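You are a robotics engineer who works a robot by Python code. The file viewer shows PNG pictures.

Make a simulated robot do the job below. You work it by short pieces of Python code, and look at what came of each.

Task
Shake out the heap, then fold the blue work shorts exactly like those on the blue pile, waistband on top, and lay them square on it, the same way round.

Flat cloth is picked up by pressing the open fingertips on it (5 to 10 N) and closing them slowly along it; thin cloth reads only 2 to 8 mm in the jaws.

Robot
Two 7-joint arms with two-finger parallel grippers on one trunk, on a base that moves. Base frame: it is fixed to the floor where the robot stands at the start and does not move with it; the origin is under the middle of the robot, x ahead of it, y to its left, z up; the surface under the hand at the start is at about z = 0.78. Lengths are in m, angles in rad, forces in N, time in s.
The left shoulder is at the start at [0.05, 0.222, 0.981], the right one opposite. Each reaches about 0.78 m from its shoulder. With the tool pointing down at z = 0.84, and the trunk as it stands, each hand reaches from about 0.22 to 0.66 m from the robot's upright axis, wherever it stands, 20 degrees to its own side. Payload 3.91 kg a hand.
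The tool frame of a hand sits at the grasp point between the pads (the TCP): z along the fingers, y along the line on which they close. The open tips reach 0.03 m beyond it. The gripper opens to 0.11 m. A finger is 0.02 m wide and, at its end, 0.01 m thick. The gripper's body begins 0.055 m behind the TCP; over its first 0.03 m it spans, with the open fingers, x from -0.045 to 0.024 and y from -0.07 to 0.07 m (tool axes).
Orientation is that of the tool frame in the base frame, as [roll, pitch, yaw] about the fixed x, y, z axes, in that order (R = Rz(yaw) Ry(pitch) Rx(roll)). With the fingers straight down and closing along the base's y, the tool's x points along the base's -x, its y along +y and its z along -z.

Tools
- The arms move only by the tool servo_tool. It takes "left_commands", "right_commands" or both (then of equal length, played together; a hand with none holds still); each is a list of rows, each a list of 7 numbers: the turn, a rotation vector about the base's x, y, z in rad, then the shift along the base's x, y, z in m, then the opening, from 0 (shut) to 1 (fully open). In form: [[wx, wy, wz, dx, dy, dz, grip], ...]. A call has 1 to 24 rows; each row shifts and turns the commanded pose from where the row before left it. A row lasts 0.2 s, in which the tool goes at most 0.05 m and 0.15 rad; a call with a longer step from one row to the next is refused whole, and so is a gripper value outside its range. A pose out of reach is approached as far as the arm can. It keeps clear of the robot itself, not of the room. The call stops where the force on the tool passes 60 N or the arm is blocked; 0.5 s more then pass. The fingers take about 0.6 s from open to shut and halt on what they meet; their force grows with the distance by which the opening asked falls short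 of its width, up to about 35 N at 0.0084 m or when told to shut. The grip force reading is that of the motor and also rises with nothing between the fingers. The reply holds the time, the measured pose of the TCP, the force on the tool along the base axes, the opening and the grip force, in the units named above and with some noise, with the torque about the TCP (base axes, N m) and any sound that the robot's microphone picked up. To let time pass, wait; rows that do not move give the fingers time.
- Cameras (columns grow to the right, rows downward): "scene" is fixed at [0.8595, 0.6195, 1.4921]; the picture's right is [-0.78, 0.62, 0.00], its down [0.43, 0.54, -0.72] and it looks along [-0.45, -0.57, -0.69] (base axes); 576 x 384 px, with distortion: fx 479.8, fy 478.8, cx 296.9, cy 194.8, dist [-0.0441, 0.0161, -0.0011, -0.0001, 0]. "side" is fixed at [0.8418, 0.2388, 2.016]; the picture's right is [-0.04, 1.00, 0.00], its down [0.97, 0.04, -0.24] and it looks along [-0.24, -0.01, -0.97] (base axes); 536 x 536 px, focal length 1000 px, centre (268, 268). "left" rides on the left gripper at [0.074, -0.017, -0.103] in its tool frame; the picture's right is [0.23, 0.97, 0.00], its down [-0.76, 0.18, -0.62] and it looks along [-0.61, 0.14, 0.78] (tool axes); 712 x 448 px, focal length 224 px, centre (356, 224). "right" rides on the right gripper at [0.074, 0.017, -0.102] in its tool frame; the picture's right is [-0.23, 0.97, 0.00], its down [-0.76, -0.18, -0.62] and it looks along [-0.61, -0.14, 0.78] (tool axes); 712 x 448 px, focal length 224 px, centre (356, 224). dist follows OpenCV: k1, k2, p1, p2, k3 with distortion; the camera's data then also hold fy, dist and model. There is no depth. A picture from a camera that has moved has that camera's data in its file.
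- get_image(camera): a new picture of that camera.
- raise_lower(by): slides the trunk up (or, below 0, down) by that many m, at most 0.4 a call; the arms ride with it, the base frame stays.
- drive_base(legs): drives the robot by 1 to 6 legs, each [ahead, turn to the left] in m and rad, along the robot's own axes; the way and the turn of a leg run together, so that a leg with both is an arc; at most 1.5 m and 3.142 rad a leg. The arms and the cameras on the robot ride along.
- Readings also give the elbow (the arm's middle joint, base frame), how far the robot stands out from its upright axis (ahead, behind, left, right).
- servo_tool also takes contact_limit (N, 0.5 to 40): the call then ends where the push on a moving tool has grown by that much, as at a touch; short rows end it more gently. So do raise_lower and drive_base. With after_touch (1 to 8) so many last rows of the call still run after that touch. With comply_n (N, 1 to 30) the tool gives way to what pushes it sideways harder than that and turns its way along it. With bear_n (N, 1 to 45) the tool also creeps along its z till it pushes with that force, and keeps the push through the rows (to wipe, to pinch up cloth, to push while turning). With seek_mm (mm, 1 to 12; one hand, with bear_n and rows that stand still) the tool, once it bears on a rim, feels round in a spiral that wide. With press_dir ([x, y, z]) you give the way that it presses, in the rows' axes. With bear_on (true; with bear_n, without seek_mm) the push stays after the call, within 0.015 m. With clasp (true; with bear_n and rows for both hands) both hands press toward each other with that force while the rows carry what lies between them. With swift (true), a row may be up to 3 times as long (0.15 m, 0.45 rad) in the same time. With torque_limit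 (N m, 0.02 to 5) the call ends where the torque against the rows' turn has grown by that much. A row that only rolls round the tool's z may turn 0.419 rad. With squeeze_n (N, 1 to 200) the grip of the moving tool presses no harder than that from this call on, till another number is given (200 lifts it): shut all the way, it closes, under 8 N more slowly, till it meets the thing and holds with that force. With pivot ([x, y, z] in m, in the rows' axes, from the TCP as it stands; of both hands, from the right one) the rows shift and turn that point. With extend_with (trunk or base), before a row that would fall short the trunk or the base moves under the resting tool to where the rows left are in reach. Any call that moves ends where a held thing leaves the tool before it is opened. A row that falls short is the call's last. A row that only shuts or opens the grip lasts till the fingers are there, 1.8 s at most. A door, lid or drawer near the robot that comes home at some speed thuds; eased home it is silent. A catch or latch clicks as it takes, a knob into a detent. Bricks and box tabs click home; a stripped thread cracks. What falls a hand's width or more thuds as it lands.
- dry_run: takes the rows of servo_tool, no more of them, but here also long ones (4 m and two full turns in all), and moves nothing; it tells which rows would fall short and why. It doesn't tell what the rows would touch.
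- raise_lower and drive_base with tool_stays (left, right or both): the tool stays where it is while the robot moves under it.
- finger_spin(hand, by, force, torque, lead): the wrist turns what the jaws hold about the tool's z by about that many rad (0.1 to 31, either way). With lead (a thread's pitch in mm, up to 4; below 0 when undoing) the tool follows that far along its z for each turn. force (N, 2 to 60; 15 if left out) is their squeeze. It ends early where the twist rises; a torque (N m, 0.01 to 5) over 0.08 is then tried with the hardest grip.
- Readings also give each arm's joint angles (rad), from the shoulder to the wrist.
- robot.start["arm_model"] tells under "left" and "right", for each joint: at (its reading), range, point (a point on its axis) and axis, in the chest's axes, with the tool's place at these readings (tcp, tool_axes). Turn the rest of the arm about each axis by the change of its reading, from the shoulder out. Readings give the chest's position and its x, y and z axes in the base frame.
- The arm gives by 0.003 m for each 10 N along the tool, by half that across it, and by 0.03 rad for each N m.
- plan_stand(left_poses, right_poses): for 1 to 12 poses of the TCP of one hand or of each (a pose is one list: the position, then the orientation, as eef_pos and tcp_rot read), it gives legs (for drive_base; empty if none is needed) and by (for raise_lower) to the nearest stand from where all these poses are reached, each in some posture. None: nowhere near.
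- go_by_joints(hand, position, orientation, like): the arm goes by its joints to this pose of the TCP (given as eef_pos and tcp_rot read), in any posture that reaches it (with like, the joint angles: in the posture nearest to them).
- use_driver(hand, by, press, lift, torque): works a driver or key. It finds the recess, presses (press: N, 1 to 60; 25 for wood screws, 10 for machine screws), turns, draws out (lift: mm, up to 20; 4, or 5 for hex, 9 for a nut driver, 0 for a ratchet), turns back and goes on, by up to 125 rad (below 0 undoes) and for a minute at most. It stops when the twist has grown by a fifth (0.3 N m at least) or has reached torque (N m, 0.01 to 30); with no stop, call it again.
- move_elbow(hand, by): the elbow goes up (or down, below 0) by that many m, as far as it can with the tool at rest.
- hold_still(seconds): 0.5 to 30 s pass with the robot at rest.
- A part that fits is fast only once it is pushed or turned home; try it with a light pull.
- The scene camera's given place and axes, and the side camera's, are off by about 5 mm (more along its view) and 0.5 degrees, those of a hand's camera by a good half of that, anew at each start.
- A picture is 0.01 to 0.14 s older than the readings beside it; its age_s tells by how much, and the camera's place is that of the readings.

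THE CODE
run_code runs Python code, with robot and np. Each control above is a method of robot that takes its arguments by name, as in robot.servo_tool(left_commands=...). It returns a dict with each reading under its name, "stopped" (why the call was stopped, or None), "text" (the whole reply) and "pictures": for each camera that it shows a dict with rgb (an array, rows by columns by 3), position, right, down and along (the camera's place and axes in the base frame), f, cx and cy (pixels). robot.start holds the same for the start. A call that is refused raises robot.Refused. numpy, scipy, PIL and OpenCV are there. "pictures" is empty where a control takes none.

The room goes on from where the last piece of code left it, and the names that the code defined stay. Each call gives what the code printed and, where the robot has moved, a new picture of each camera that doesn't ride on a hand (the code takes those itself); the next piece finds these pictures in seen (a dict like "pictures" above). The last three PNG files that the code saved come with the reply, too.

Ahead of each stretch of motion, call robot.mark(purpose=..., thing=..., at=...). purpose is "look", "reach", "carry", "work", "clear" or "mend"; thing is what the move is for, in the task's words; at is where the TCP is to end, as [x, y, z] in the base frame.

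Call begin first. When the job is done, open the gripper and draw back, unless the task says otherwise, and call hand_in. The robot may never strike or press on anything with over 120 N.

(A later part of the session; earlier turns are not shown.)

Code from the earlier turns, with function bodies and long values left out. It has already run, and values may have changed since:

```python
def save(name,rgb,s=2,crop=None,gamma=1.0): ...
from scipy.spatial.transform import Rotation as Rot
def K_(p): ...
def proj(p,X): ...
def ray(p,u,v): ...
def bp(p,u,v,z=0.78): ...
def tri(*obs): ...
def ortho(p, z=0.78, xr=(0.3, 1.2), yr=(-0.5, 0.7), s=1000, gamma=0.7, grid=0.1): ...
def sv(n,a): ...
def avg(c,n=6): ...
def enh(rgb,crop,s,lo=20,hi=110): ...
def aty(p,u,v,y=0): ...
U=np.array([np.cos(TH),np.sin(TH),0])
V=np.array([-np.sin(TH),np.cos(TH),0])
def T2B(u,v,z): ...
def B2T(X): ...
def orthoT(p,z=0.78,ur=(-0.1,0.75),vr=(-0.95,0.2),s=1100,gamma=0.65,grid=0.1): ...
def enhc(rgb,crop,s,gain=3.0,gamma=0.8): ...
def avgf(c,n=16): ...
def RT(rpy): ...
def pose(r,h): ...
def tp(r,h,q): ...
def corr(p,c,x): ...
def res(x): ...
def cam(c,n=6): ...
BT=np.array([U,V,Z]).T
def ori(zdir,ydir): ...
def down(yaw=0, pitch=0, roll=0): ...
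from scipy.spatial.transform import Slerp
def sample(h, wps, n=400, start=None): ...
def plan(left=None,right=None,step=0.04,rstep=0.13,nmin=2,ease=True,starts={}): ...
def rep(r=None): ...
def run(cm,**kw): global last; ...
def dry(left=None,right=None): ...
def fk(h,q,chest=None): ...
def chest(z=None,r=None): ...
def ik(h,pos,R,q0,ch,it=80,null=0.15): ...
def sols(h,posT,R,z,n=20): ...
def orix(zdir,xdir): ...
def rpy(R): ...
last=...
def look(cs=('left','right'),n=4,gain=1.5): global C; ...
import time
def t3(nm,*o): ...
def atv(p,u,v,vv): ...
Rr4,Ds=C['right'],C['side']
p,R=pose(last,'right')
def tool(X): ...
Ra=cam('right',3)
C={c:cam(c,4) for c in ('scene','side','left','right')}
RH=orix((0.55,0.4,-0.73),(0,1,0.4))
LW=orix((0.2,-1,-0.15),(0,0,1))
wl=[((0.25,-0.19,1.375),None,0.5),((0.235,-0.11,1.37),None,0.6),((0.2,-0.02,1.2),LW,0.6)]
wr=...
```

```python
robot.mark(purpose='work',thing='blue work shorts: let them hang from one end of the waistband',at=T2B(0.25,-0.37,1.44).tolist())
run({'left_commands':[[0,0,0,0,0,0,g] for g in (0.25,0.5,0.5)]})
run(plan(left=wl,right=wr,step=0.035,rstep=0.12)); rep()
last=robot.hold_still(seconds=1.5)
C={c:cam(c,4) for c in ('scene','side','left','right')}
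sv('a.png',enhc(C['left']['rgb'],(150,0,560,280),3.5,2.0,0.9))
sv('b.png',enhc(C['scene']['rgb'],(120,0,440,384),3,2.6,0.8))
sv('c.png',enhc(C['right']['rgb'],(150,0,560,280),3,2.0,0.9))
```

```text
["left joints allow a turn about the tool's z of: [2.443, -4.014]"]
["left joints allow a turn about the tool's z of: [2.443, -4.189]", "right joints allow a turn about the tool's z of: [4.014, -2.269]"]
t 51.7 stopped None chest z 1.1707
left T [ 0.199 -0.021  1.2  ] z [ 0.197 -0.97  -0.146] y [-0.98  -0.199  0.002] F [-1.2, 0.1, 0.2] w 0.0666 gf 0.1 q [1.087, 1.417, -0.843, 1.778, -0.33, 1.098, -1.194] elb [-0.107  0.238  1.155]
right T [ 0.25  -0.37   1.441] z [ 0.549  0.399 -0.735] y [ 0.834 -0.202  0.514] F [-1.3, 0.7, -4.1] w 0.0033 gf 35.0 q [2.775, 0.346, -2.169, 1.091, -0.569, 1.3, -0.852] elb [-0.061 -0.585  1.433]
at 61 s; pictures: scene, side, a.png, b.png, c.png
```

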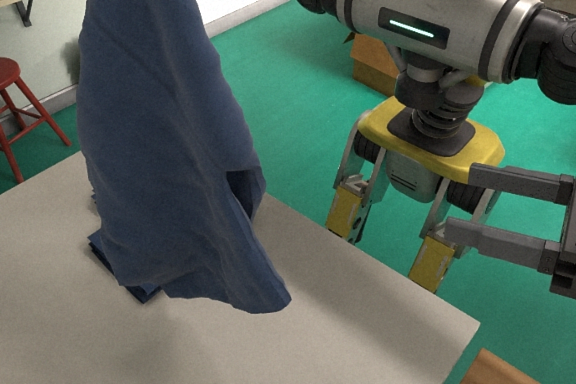

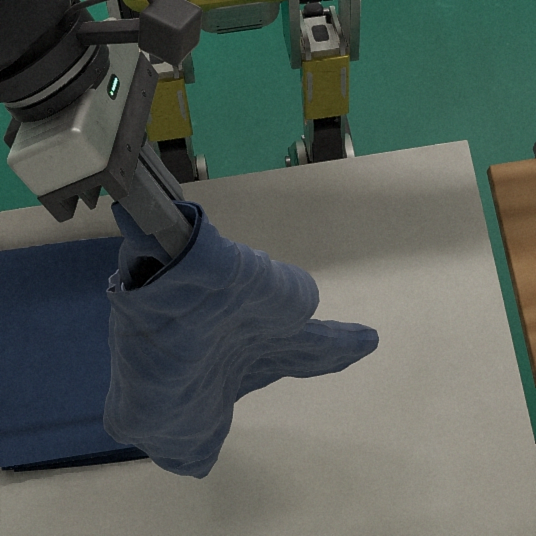

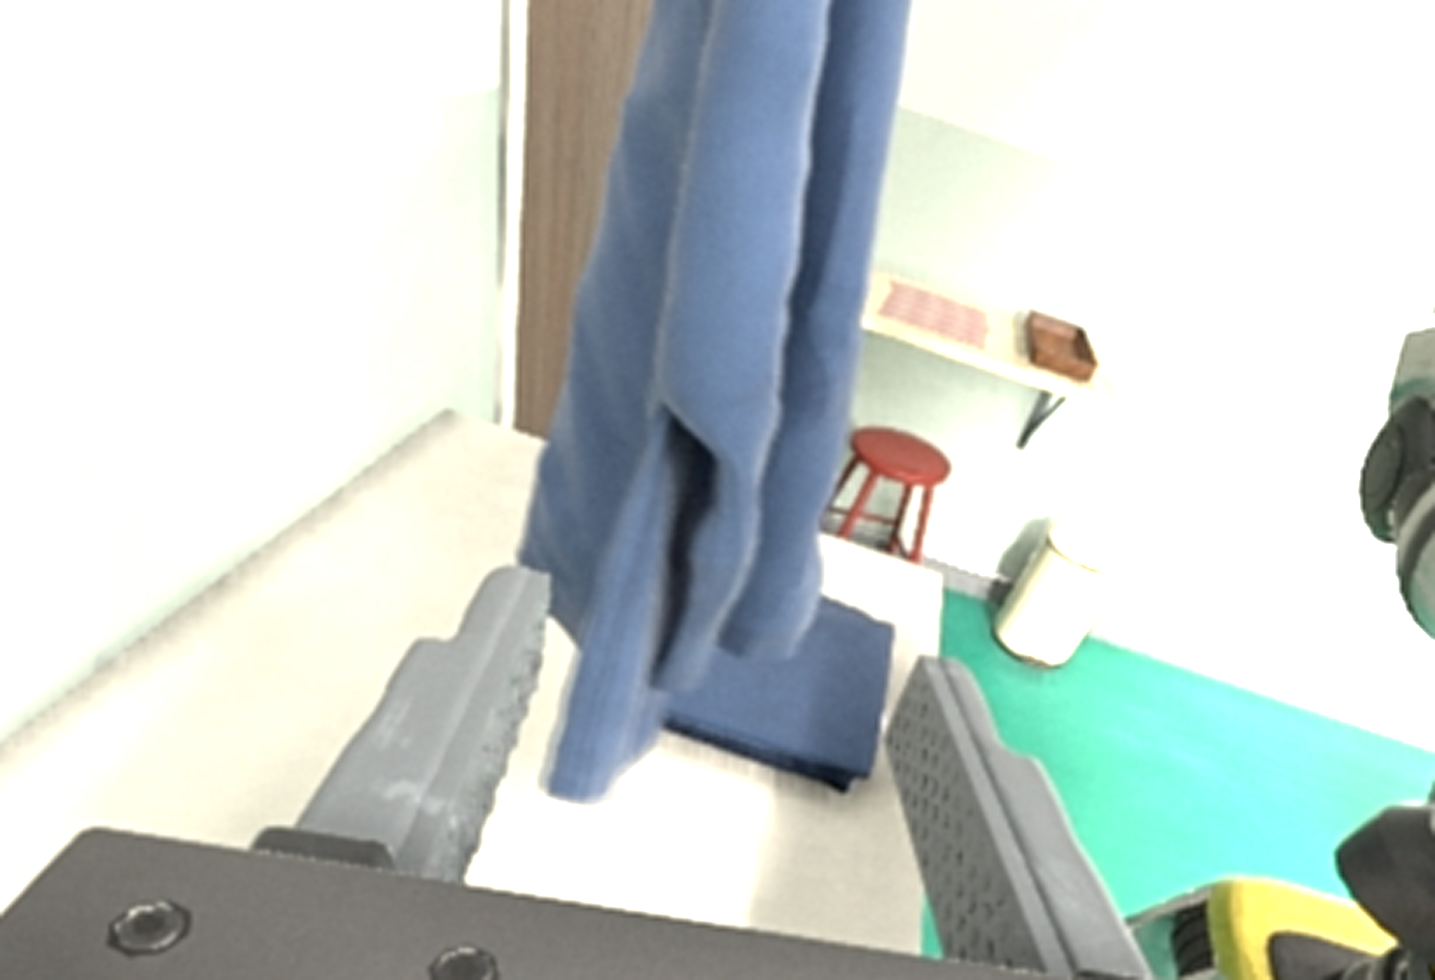

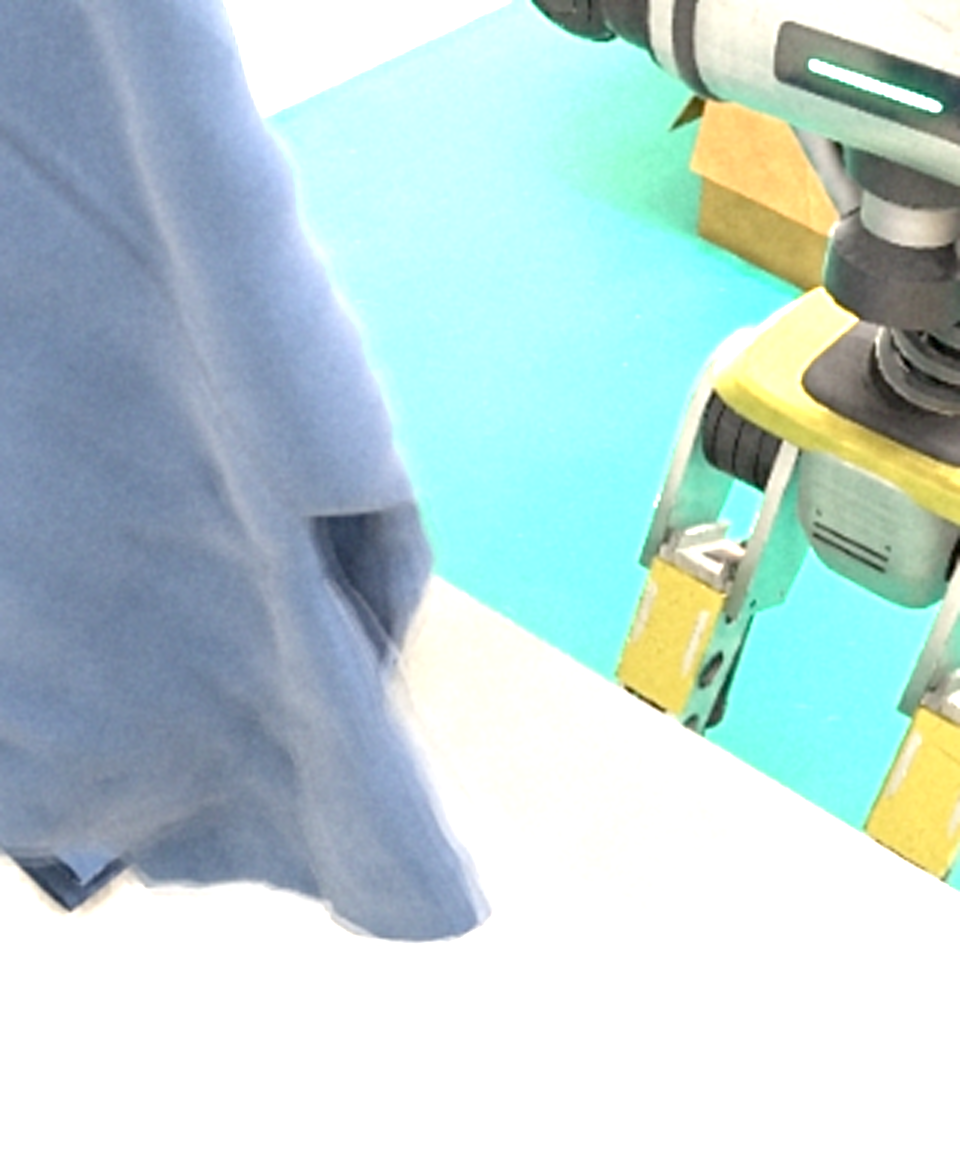

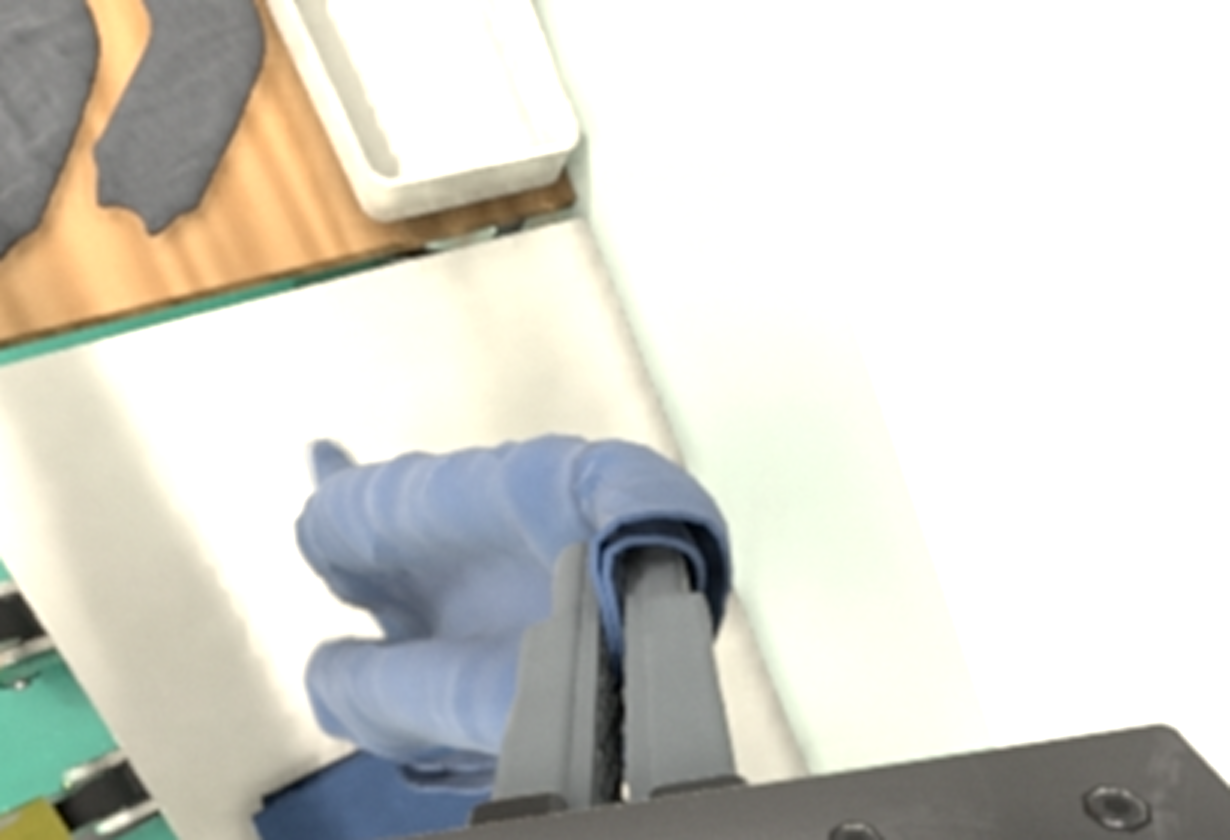

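```python
RH2=down(0,45)
wr=[((0.28,-0.36,1.44),RH2,0)]
dry(right=wr)
robot.mark(purpose='work',thing='blue work shorts: turn the free waistband end toward the left hand',at=T2B(0.28,-0.36,1.44).tolist())
run(plan(right=wr,step=0.035,rstep=0.12)); rep()
time.sleep(2)
C={c:cam(c,2) for c in ('scene','side','left','right')}
C={c:cam(c,4) for c in ('scene','side','left','right')}
sv('a.png',enhc(C['left']['rgb'],(150,0,560,280),3.5,2.0,0.9))
sv('b.png',enhc(C['scene']['rgb'],(40,0,360,384),3,2.6,0.8))
sv('c.png',enhc(C['right']['rgb'],(150,0,560,280),3,2.0,0.9))
```

```text
every row is in reach
["right joints allow a turn about the tool's z of: [5.585, -0.524]"]
t 65.2 stopped None chest z 1.1703
left T [ 0.2   -0.021  1.2  ] z [ 0.196 -0.969 -0.149] y [-0.98  -0.198  0.002] F [-0.8, 0.1, 0.6] w 0.0666 gf 0.0 q [1.093, 1.415, -0.843, 1.777, -0.335, 1.101, -1.187] elb [-0.106  0.238  1.154]
right T [ 0.28  -0.359  1.44 ] z [ 0.705  0.007 -0.709] y [-0.006  1.     0.004] F [-1.1, 0.6, -2.7] w 0.0033 gf 34.8 q [2.656, 0.19, -1.946, 0.997, -1.14, 1.471, -2.421] elb [-0.029 -0.537  1.428]
at 76 s; pictures: scene, side, a.png, b.png, c.png
```

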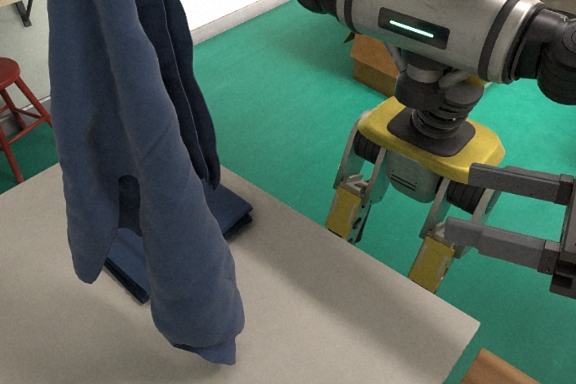

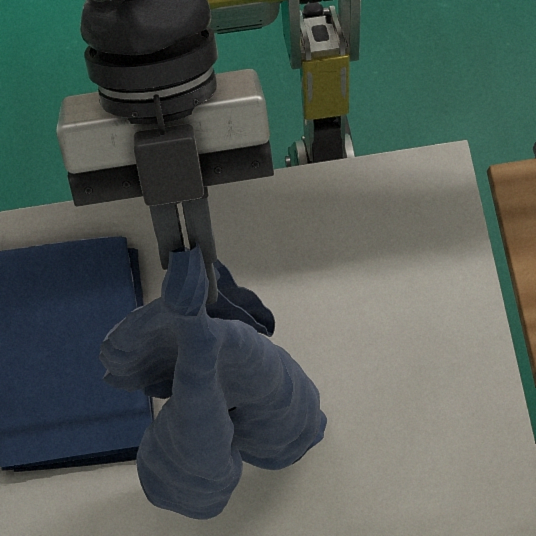

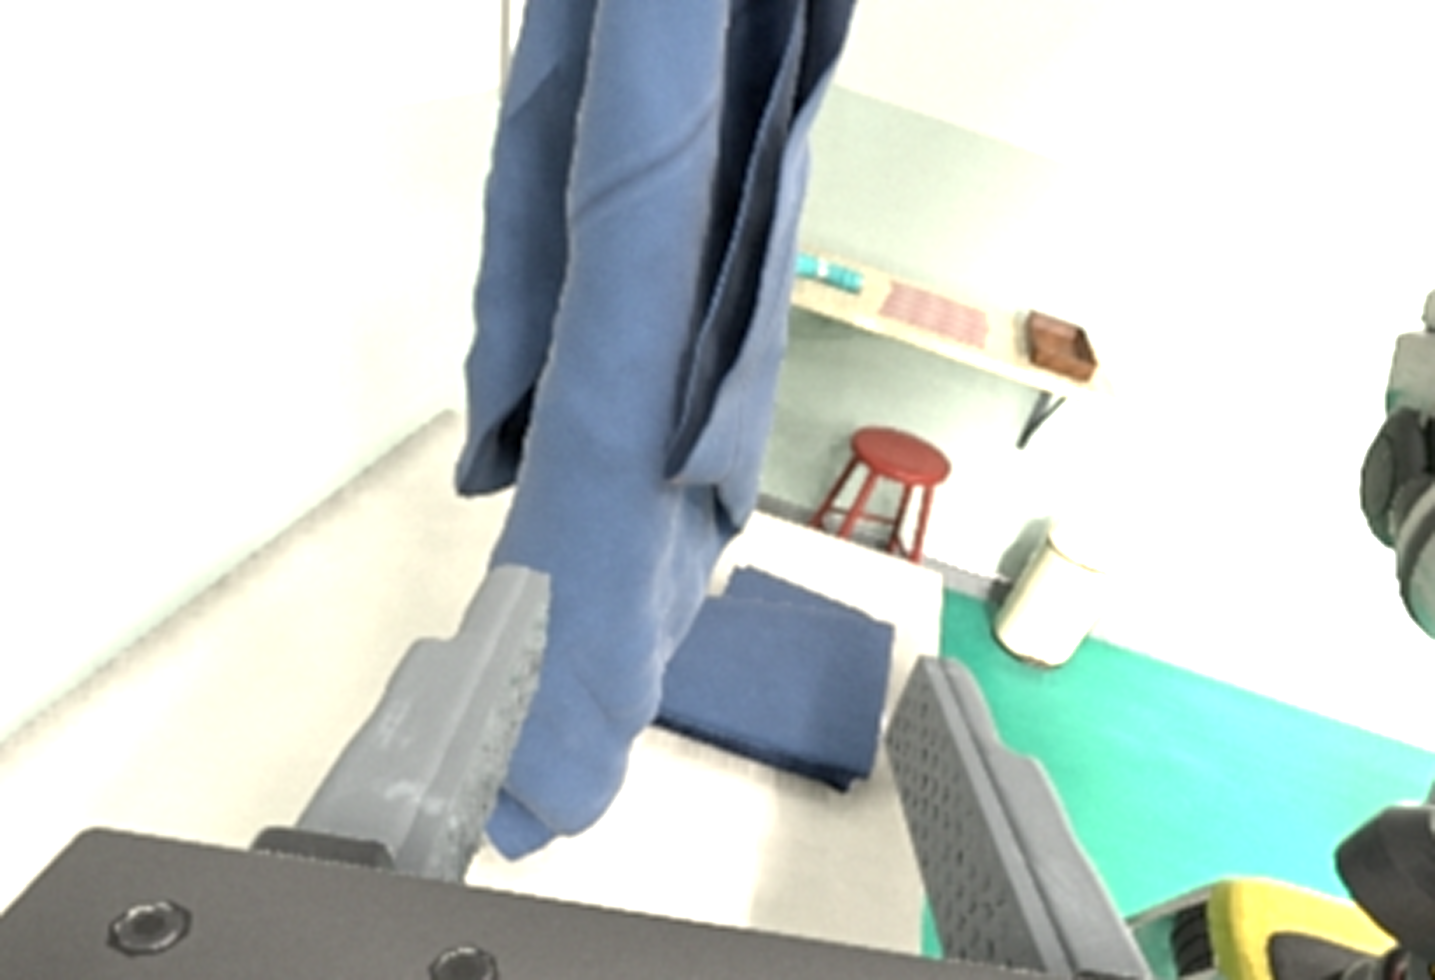

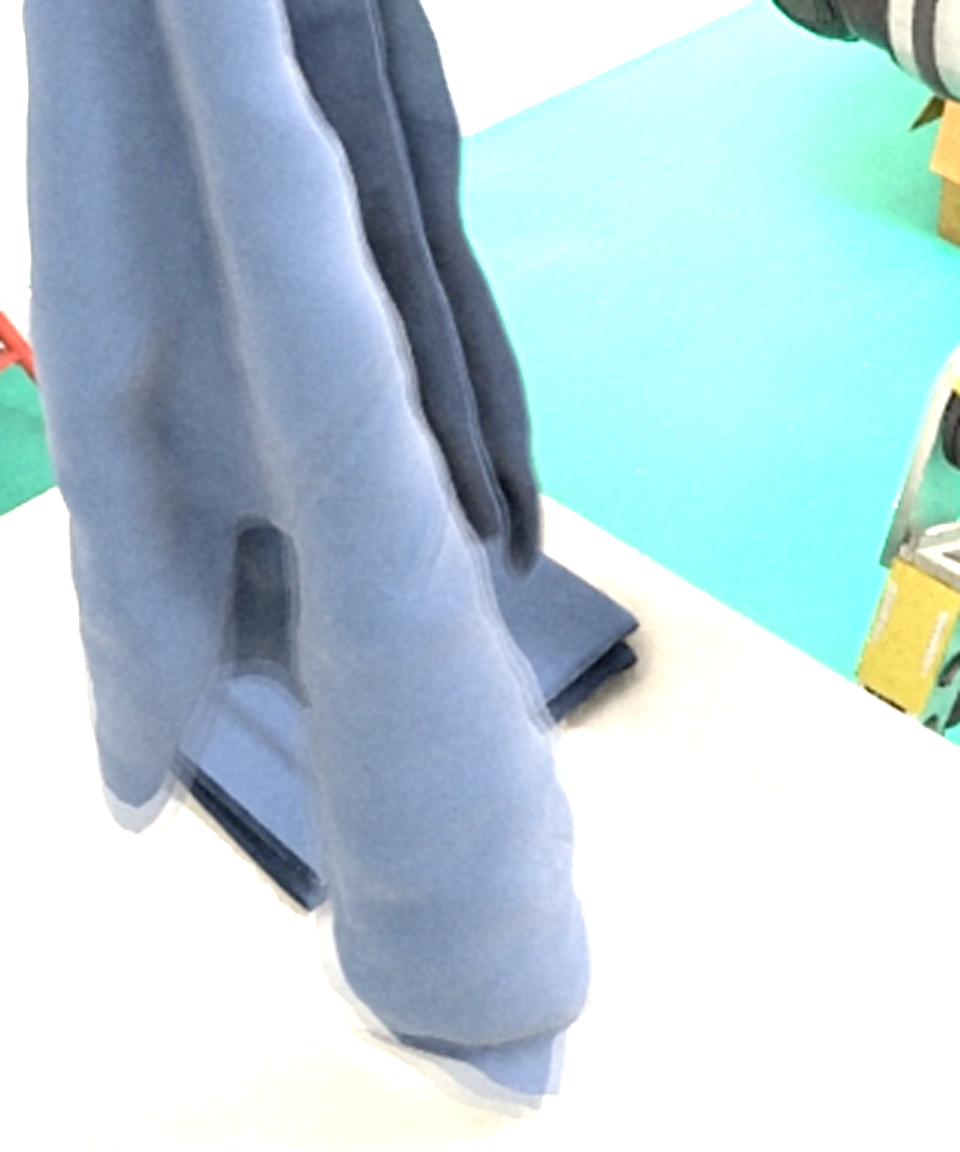

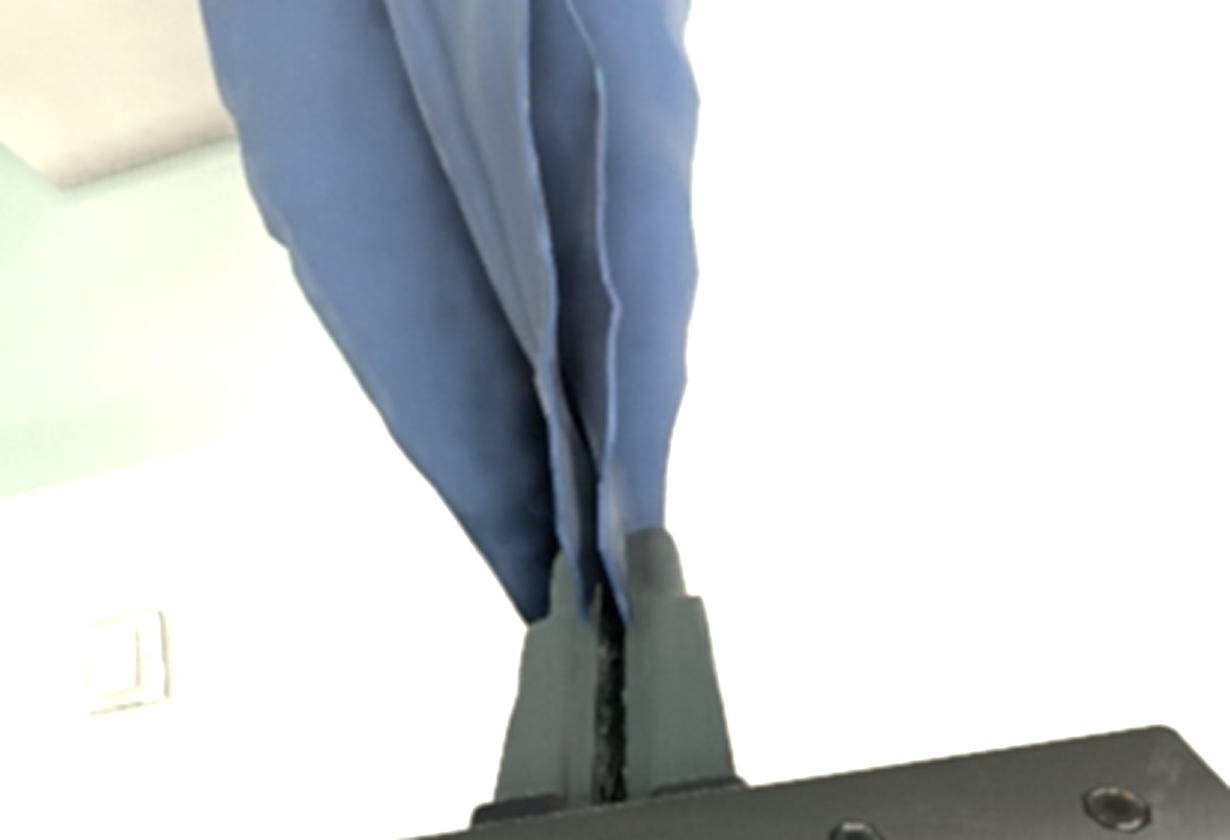

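```python
C={c:cam(c,4) for c in ('scene','side','left','right')}
sv('a.png',enhc(C['left']['rgb'],(290,40,410,180),8,2.4,0.9))
sv('b.png',enhc(C['scene']['rgb'],(150,70,270,220),7,3.0,0.8))
sv('c.png',enhc(C['side']['rgb'],(180,240,300,360),8,3.5,0.8))
```

```text
at 76 s; pictures: a.png, b.png, c.png
```

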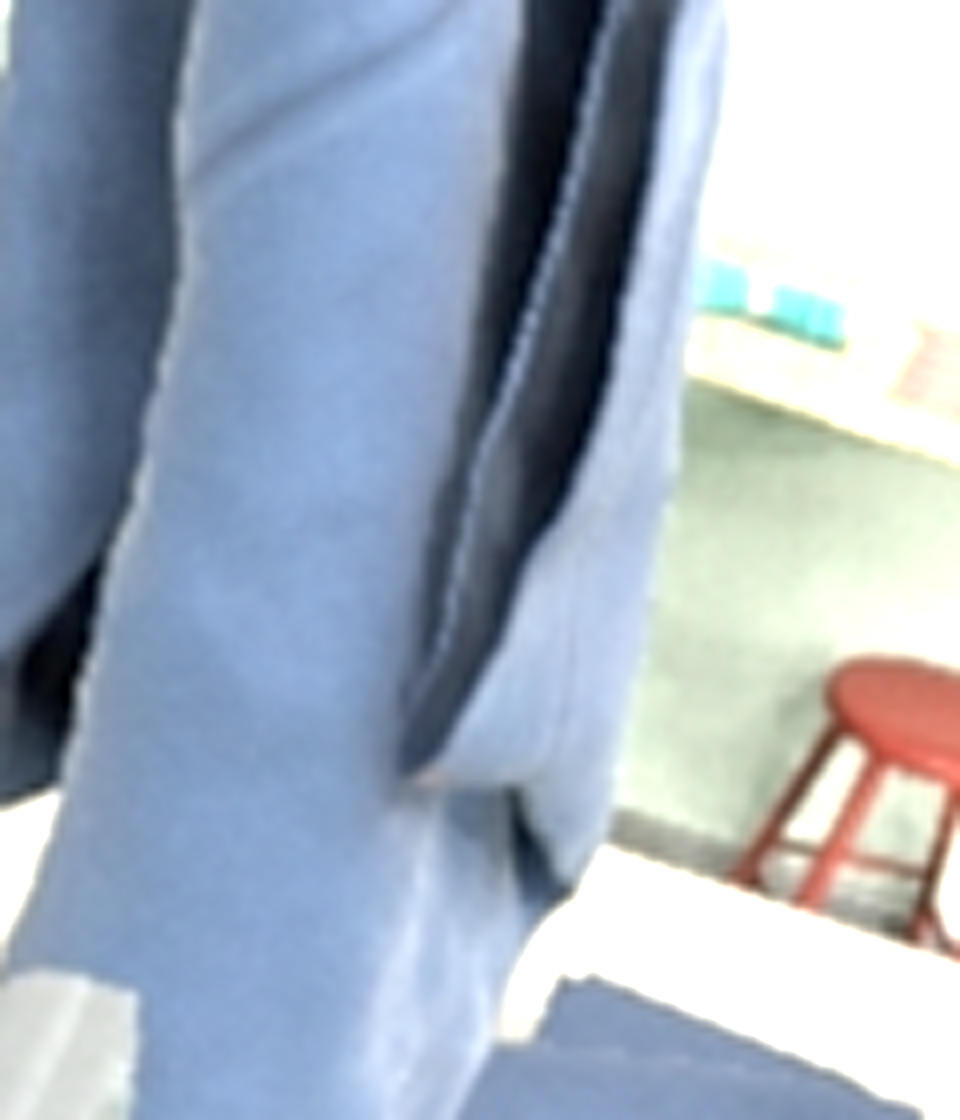

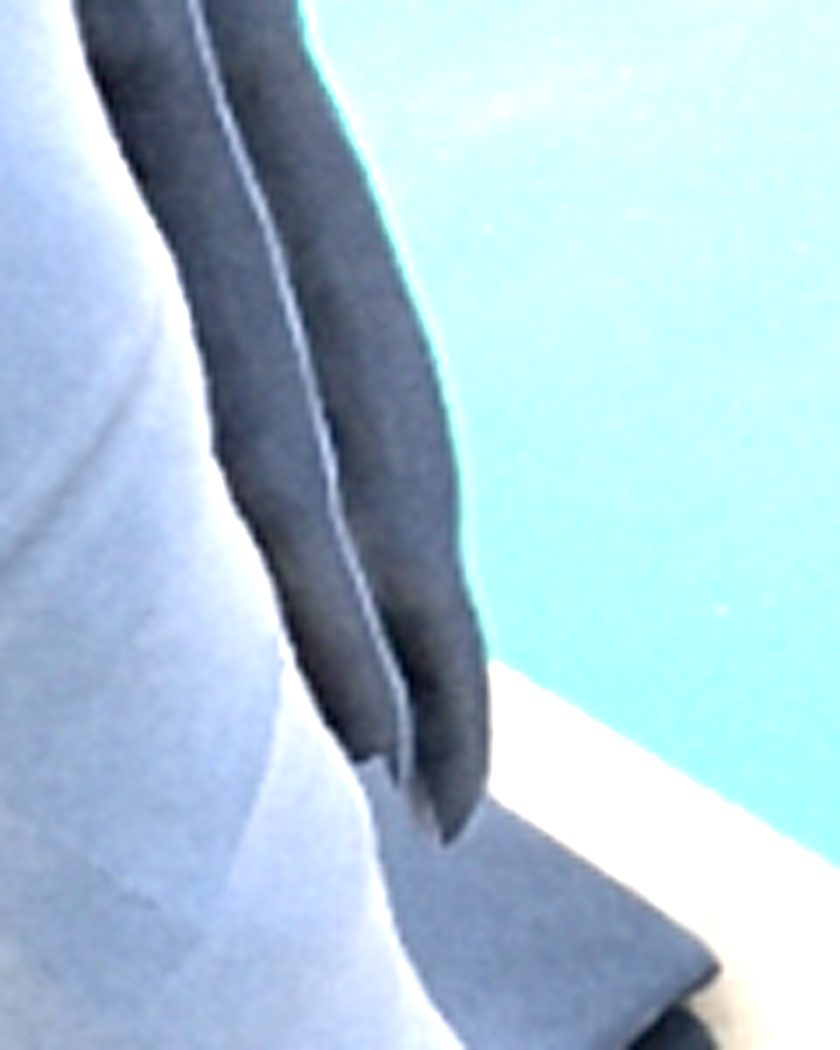

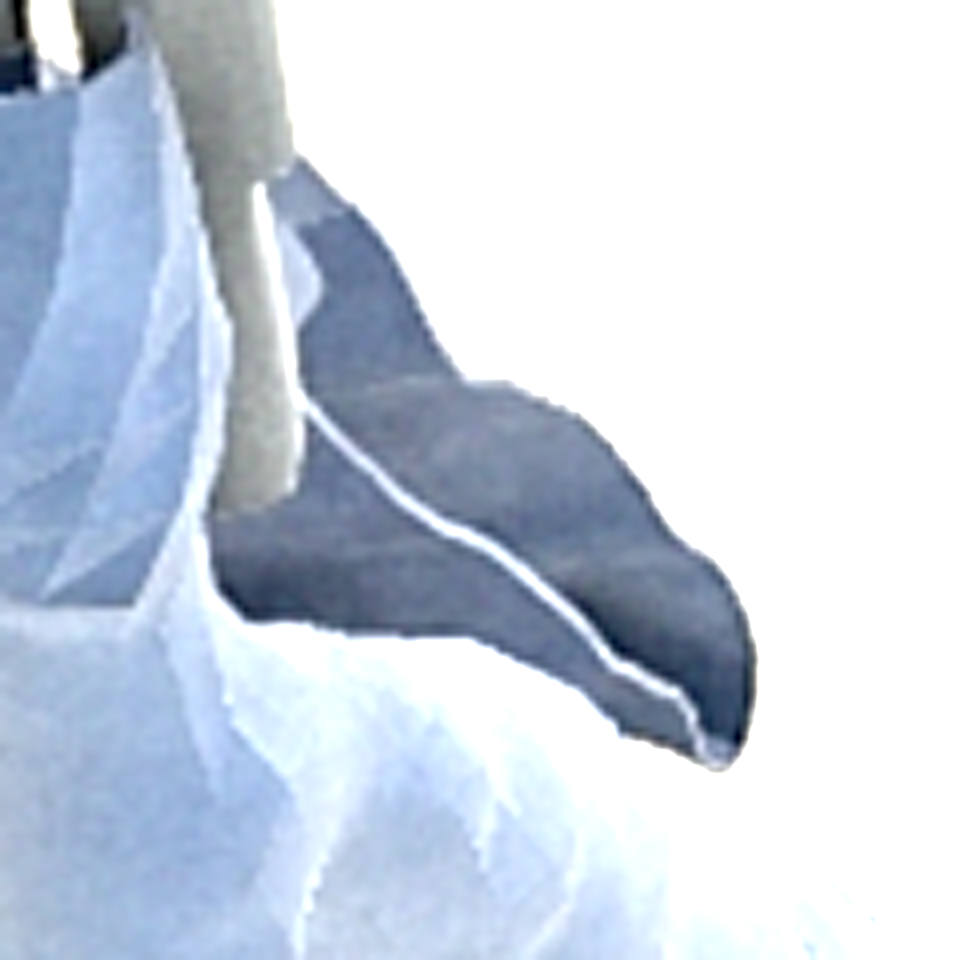

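```python
Ll,Ss,Ds=C['left'],C['scene'],C['side']
def a_(x,y): return (Ll,290+x/8,40+y/8)
def b_(x,y): return (Ss,150+x/7,70+y/7)
def c_(x,y): return (Ds,180+x/8,240+y/8)
t3('B corner',a_(410,780),b_(443,843),c_(720,768))
t3('far layer kink',a_(435,665),b_(403,700),c_(680,695))
t3('near layer kink',a_(500,640),b_(490,680),c_(752,650))
t3('near layer kink2',a_(545,535),b_(465,565),c_(690,550))
t3('far layer up',a_(480,445),b_(335,500),c_(555,600))
t3('seam 4cm',a_(520,785),b_(375,757))
t3('hip',a_(570,885),c_(-600,500))
t3('leg bottom',(Ll,150+515/3.5,858/3.5),(Ss,235,365))
for (x,y) in [(400,700),(440,500),(500,200)]: print([atv(*a_(x,y),vv) for vv in(-0.3,-0.26)])
print([B2T(bp(Ds,u,v,z)) for (u,v) in[(240,320),(280,345),(325,420)] for z in (1.2,1.1,1.0)])
```

```text
B corner [ 0.273 -0.308  1.093] [0.0007, 0.0016, 0.0013]
far layer kink [ 0.272 -0.313  1.12 ] [0.0022, 0.001, 0.0015]
near layer kink [ 0.263 -0.304  1.128] [0.0048, 0.0033, 0.0045]
near layer kink2 [ 0.258 -0.31   1.148] [0.0041, 0.0038, 0.0012]
far layer up [ 0.27  -0.324  1.159] [0.0047, 0.002, 0.0057]
seam 4cm [ 0.255 -0.346  1.081] [0.0022, 0.0022]
hip [ 0.223 -0.463  1.008] [0.0242, 0.0242]
leg bottom [ 0.324 -0.254  0.807] [0.0038, 0.0038]
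[array([ 0.277, -0.3  ,  1.115]), array([ 0.269, -0.26 ,  1.133])]
[array([ 0.276, -0.3  ,  1.155]), array([ 0.268, -0.26 ,  1.169])]
[array([ 0.275, -0.3  ,  1.205]), array([ 0.267, -0.26 ,  1.214])]
[array([ 0.276, -0.335,  1.2  ]), array([ 0.256, -0.335,  1.1  ]), array([ 0.237, -0.335,  1.   ]), array([ 0.302, -0.305,  1.2  ]), array([ 0.285, -0.302,  1.1  ]), array([ 0.269, -0.298,  1.   ]), array([ 0.368, -0.279,  1.2  ]), array([ 0.36 , -0.272,  1.1  ]), array([ 0.351, -0.265,  1.   ])]
at 76 s; pictures: none, as the robot has not moved
```

```python
LB=orix((0.1,-1,-0.22),(0,0,1))
robot.mark(purpose='reach',thing='other end of the waistband',at=T2B(0.265,-0.315,1.11).tolist())
run(plan(left=[((0.255,-0.235,1.127),LB,0.42)],step=0.04)); rep()
C={c:cam(c,4) for c in ('scene','side','left','right')}
sv('a.png',enhc(C['left']['rgb'],(220,0,500,280),4,2.2,0.9))
```

```text
["left joints allow a turn about the tool's z of: [2.269, -5.061]"]
t 77.9 stopped None chest z 1.1708
left T [ 0.254 -0.235  1.127] z [ 0.098 -0.972 -0.213] y [-0.995 -0.1    0.001] F [-1.7, 1.5, -0.4] w 0.0477 gf 0.1 q [1.239, 0.829, -1.14, 1.754, -0.789, 0.74, -0.969] elb [0.039 0.151 1.109]
right T [ 0.28  -0.359  1.44 ] z [ 0.703  0.006 -0.711] y [-0.004  1.     0.005] F [-0.3, 0.7, -3.5] w 0.0033 gf 34.6 q [2.655, 0.192, -1.946, 0.998, -1.14, 1.471, -2.417] elb [-0.029 -0.537  1.429]
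at 78 s; pictures: scene, side, a.png
```

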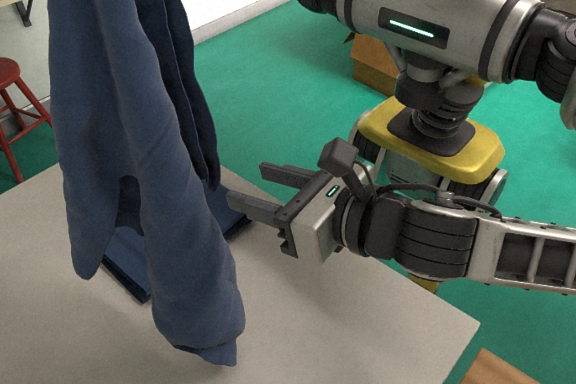

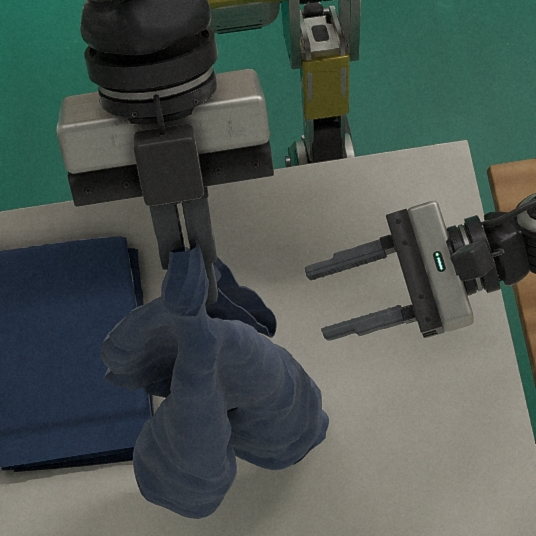

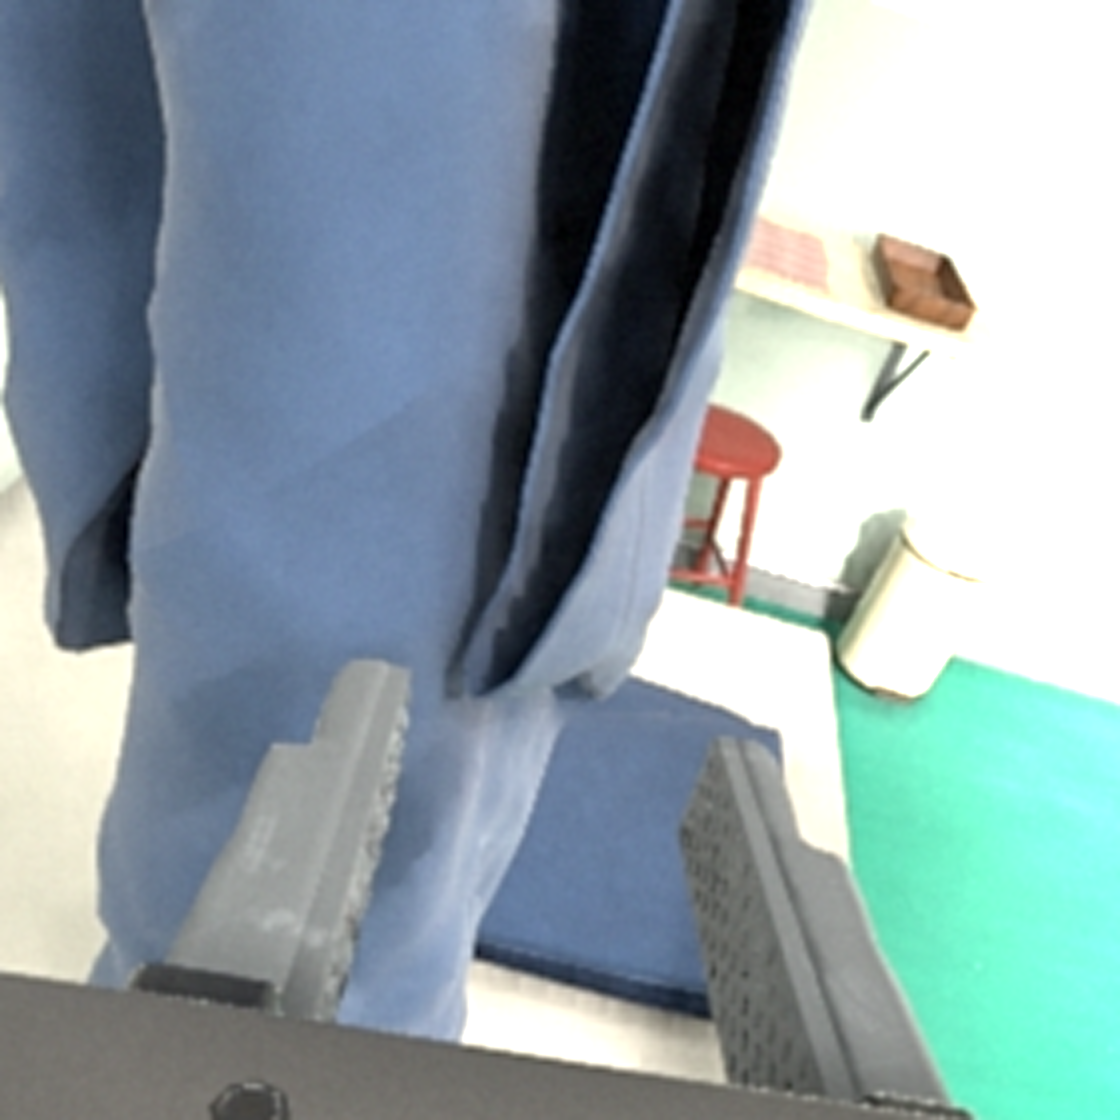

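```python
L5=C['left']
t3('B corner',(L5,220+468/4,697/4),a_(410,780),b_(443,843),c_(720,768))
t3('far kink',(L5,220+515/4,560/4),b_(403,700),c_(680,695))
for (x,y) in [(468,697),(520,660),(575,580),(515,560),(470,620),(490,500),(560,685)]: print((x,y),[atv(L5,220+x/4,y/4,vv) for vv in(-0.31,-0.33,-0.35)])
run(plan(left=[((0.261,-0.285,1.113),orix((0.0,-1,-0.22),(0,0,1)),0.42),((0.259,-0.319,1.106),None,0.42)],step=0.02)); rep()
C={c:cam(c,4) for c in ('scene','side','left','right')}
sv('a.png',enhc(C['left']['rgb'],(220,0,500,280),4,2.2,0.9))
sv('c.png',enhc(C['side']['rgb'],(180,240,340,400),6,3.5,0.8))
```

```text
B corner [ 0.274 -0.308  1.093] [0.0026, 0.0013, 0.0019, 0.0013]
far kink [ 0.272 -0.313  1.123] [0.0014, 0.0011, 0.0016]
(468, 697) [array([ 0.277, -0.31 ,  1.09 ]), array([ 0.278, -0.33 ,  1.074]), array([ 0.28 , -0.35 ,  1.058])]
(520, 660) [array([ 0.268, -0.31 ,  1.103]), array([ 0.268, -0.33 ,  1.089]), array([ 0.269, -0.35 ,  1.074])]
(575, 580) [array([ 0.261, -0.31 ,  1.125]), array([ 0.261, -0.33 ,  1.113]), array([ 0.26 , -0.35 ,  1.101])]
(515, 560) [array([ 0.273, -0.31 ,  1.125]), array([ 0.274, -0.33 ,  1.113]), array([ 0.275, -0.35 ,  1.102])]
(470, 620) [array([ 0.28, -0.31,  1.11]), array([ 0.281, -0.33 ,  1.096]), array([ 0.283, -0.35 ,  1.082])]
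(490, 500) [array([ 0.28 , -0.31 ,  1.135]), array([ 0.282, -0.33 ,  1.125]), array([ 0.284, -0.35 ,  1.114])]
(560, 685) [array([ 0.258, -0.31 ,  1.1  ]), array([ 0.257, -0.33 ,  1.085]), array([ 0.257, -0.35 ,  1.07 ])]
["left joints allow a turn about the tool's z of: [2.094, -5.236]"]
t 79.9 stopped None chest z 1.171
left T [ 0.26  -0.319  1.107] z [-0.001 -0.977 -0.215] y [-1.     0.002 -0.003] F [-0.4, -1.0, 0.6] w 0.0477 gf 0.0 q [1.269, 0.571, -1.223, 1.599, -0.826, 0.719, -1.012] elb [0.083 0.089 1.1  ]
right T [ 0.28  -0.359  1.44 ] z [ 0.703  0.006 -0.711] y [-0.004  1.     0.005] F [-0.3, 0.6, -3.5] w 0.0033 gf 35.0 q [2.655, 0.192, -1.946, 1.0, -1.14, 1.471, -2.417] elb [-0.029 -0.537  1.429]
at 85 s; pictures: scene, side, a.png, c.png
```

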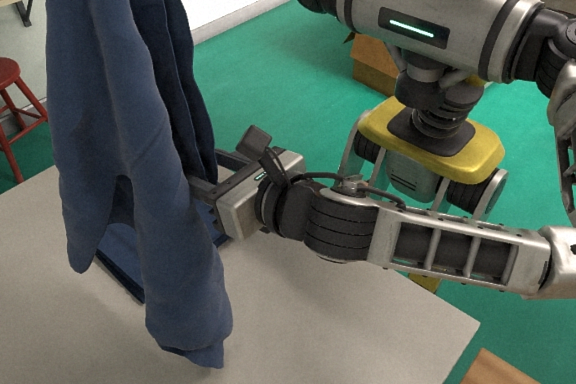

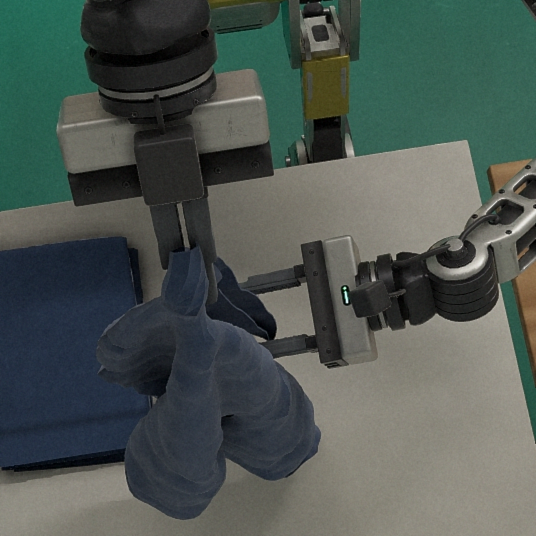

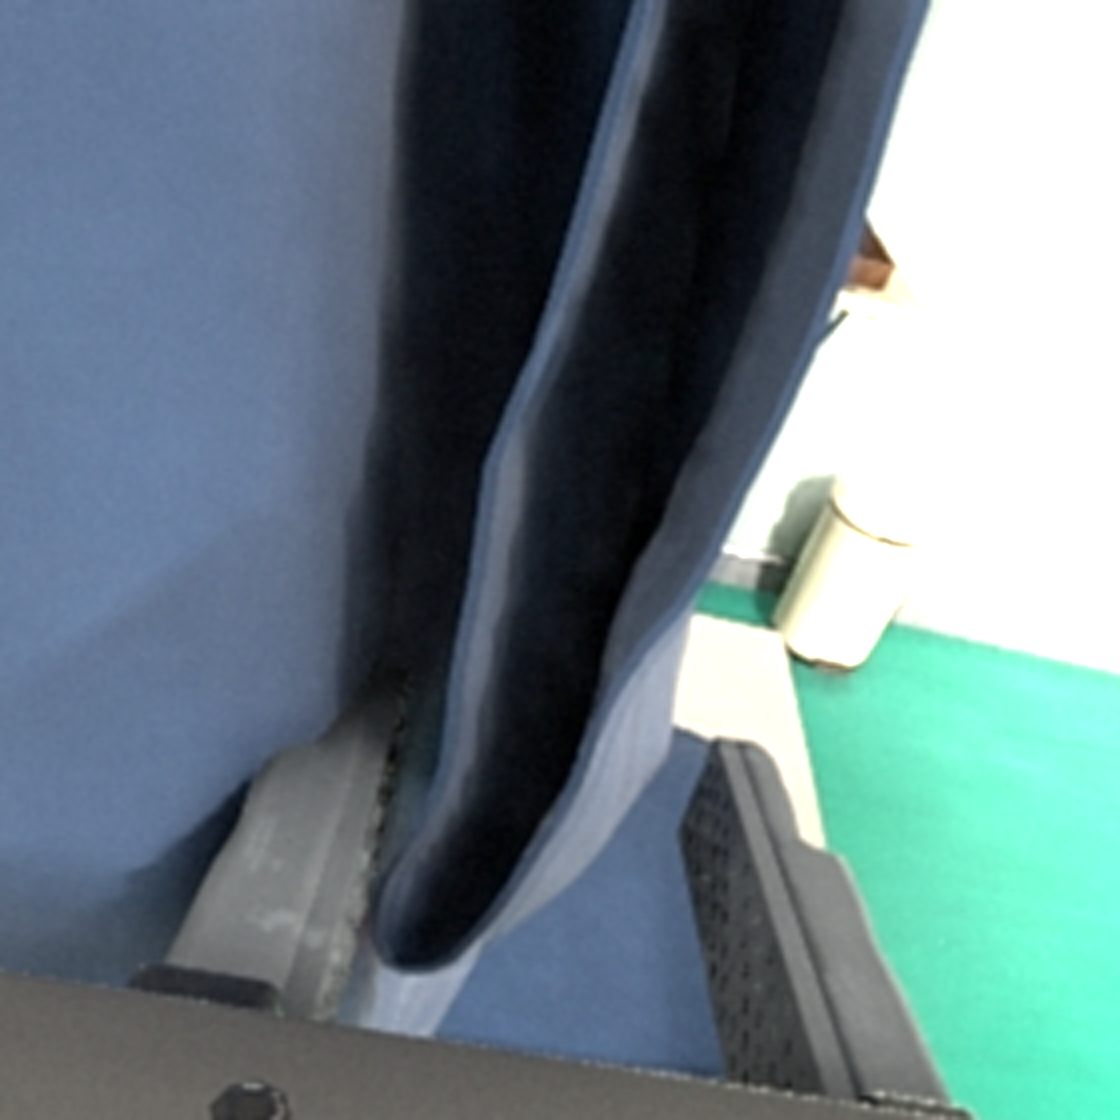

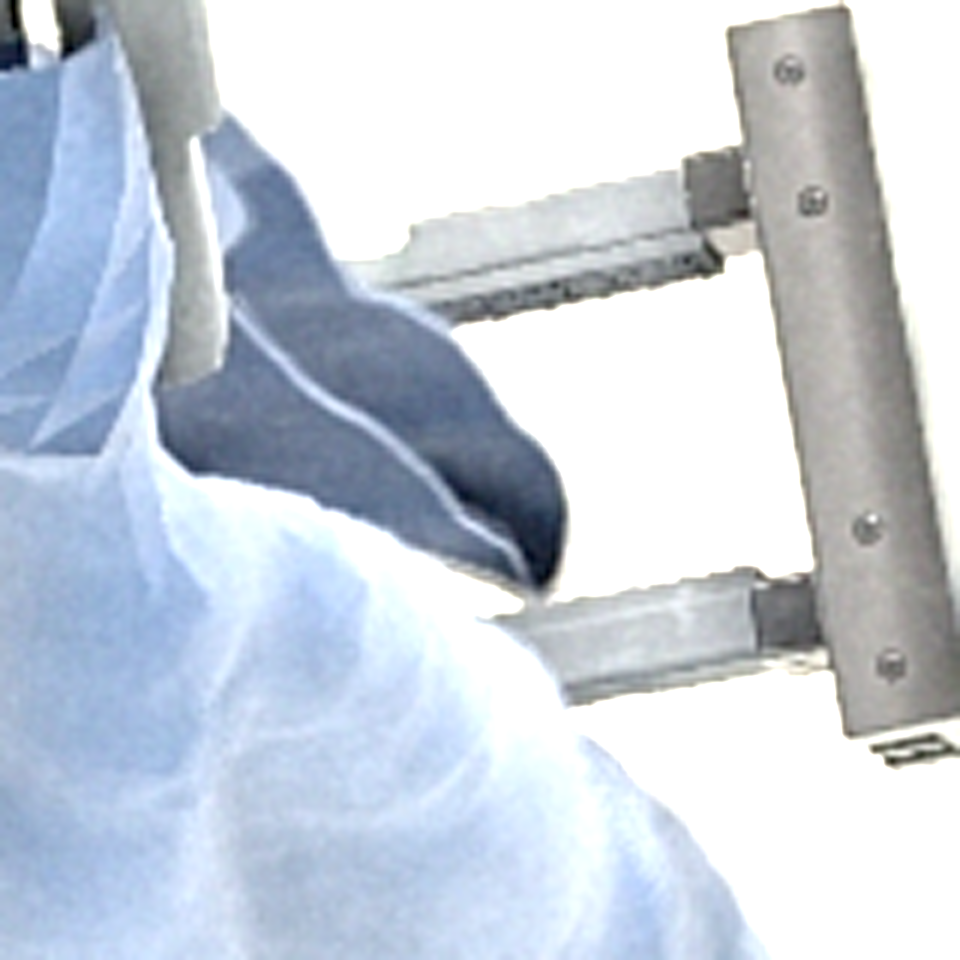

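```python
run({'left_commands':[[0,0,0,0,0,0,g] for g in (0.28,0.14,0,0,0)]}); rep()
def holdR(pitch,inw=0):
    return Rot.from_rotvec(-V*np.radians(pitch)).as_matrix()@Rot.from_rotvec(U*np.radians(inw)).as_matrix()@orix((0,0,-1),(0,1,0))
def holdL(pitch,inw=0):
    return Rot.from_rotvec(-V*np.radians(pitch)).as_matrix()@Rot.from_rotvec(-U*np.radians(inw)).as_matrix()@orix((0,0,-1),(0,-1,0))
print(BT.T@holdR(40,10),BT.T@holdL(40,10))
wl=[((0.25,-0.2,1.17),orix((0.25,-0.8,-0.5),(0,-0.3,1)),0),((0.26,-0.125,1.28),orix((0.5,-0.45,-0.72),(0,-1,0.5)),0),((0.27,-0.108,1.38),holdL(40,5),0)]
wr=[((0.275,-0.385,1.425),Slerp([0,1],Rot.from_matrix([RH2,holdR(40,5)]))(0.35).as_matrix(),0),((0.27,-0.415,1.40),Slerp([0,1],Rot.from_matrix([RH2,holdR(40,5)]))(0.72).as_matrix(),0),((0.27,-0.432,1.38),holdR(40,5),0)]
dry(left=wl,right=wr)
cm=plan(left=wl,right=wr,step=0.035,rstep=0.12)
pl=pose(last,'left')[0]+np.cumsum(np.array(cm['left_commands'])[:,3:6],0); pr=pose(last,'right')[0]+np.cumsum(np.array(cm['right_commands'])[:,3:6],0)
print(np.linalg.norm(pl-pr,axis=1))
```

```text
["left joints allow a turn about the tool's z of: [2.094, -5.236]"]
t 86.7 stopped None chest z 1.171
left T [ 0.26  -0.319  1.106] z [-0.001 -0.976 -0.216] y [-1.     0.002 -0.003] F [-0.4, -1.0, 0.5] w 0.0033 gf 35.0 q [1.269, 0.571, -1.223, 1.599, -0.826, 0.721, -1.012] elb [0.083 0.089 1.1  ]
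right T [ 0.28  -0.359  1.44 ] z [ 0.703  0.006 -0.711] y [-0.004  1.     0.005] F [-0.1, 0.6, -3.5] w 0.0033 gf 35.0 q [2.655, 0.192, -1.946, 1.0, -1.14, 1.471, -2.417] elb [-0.029 -0.538  1.429]
[[-0.112  0.766  0.633]
 [ 0.985 -0.     0.174]
 [ 0.133  0.643 -0.754]] [[-0.112 -0.766  0.633]
 [-0.985 -0.    -0.174]
 [ 0.133 -0.643 -0.754]]
every row is in reach
[0.333 0.328 0.323 0.32  0.317 0.314 0.313 0.312 0.313 0.314 0.314 0.316
 0.319 0.323 0.324]
at 87 s; pictures: scene, side
```

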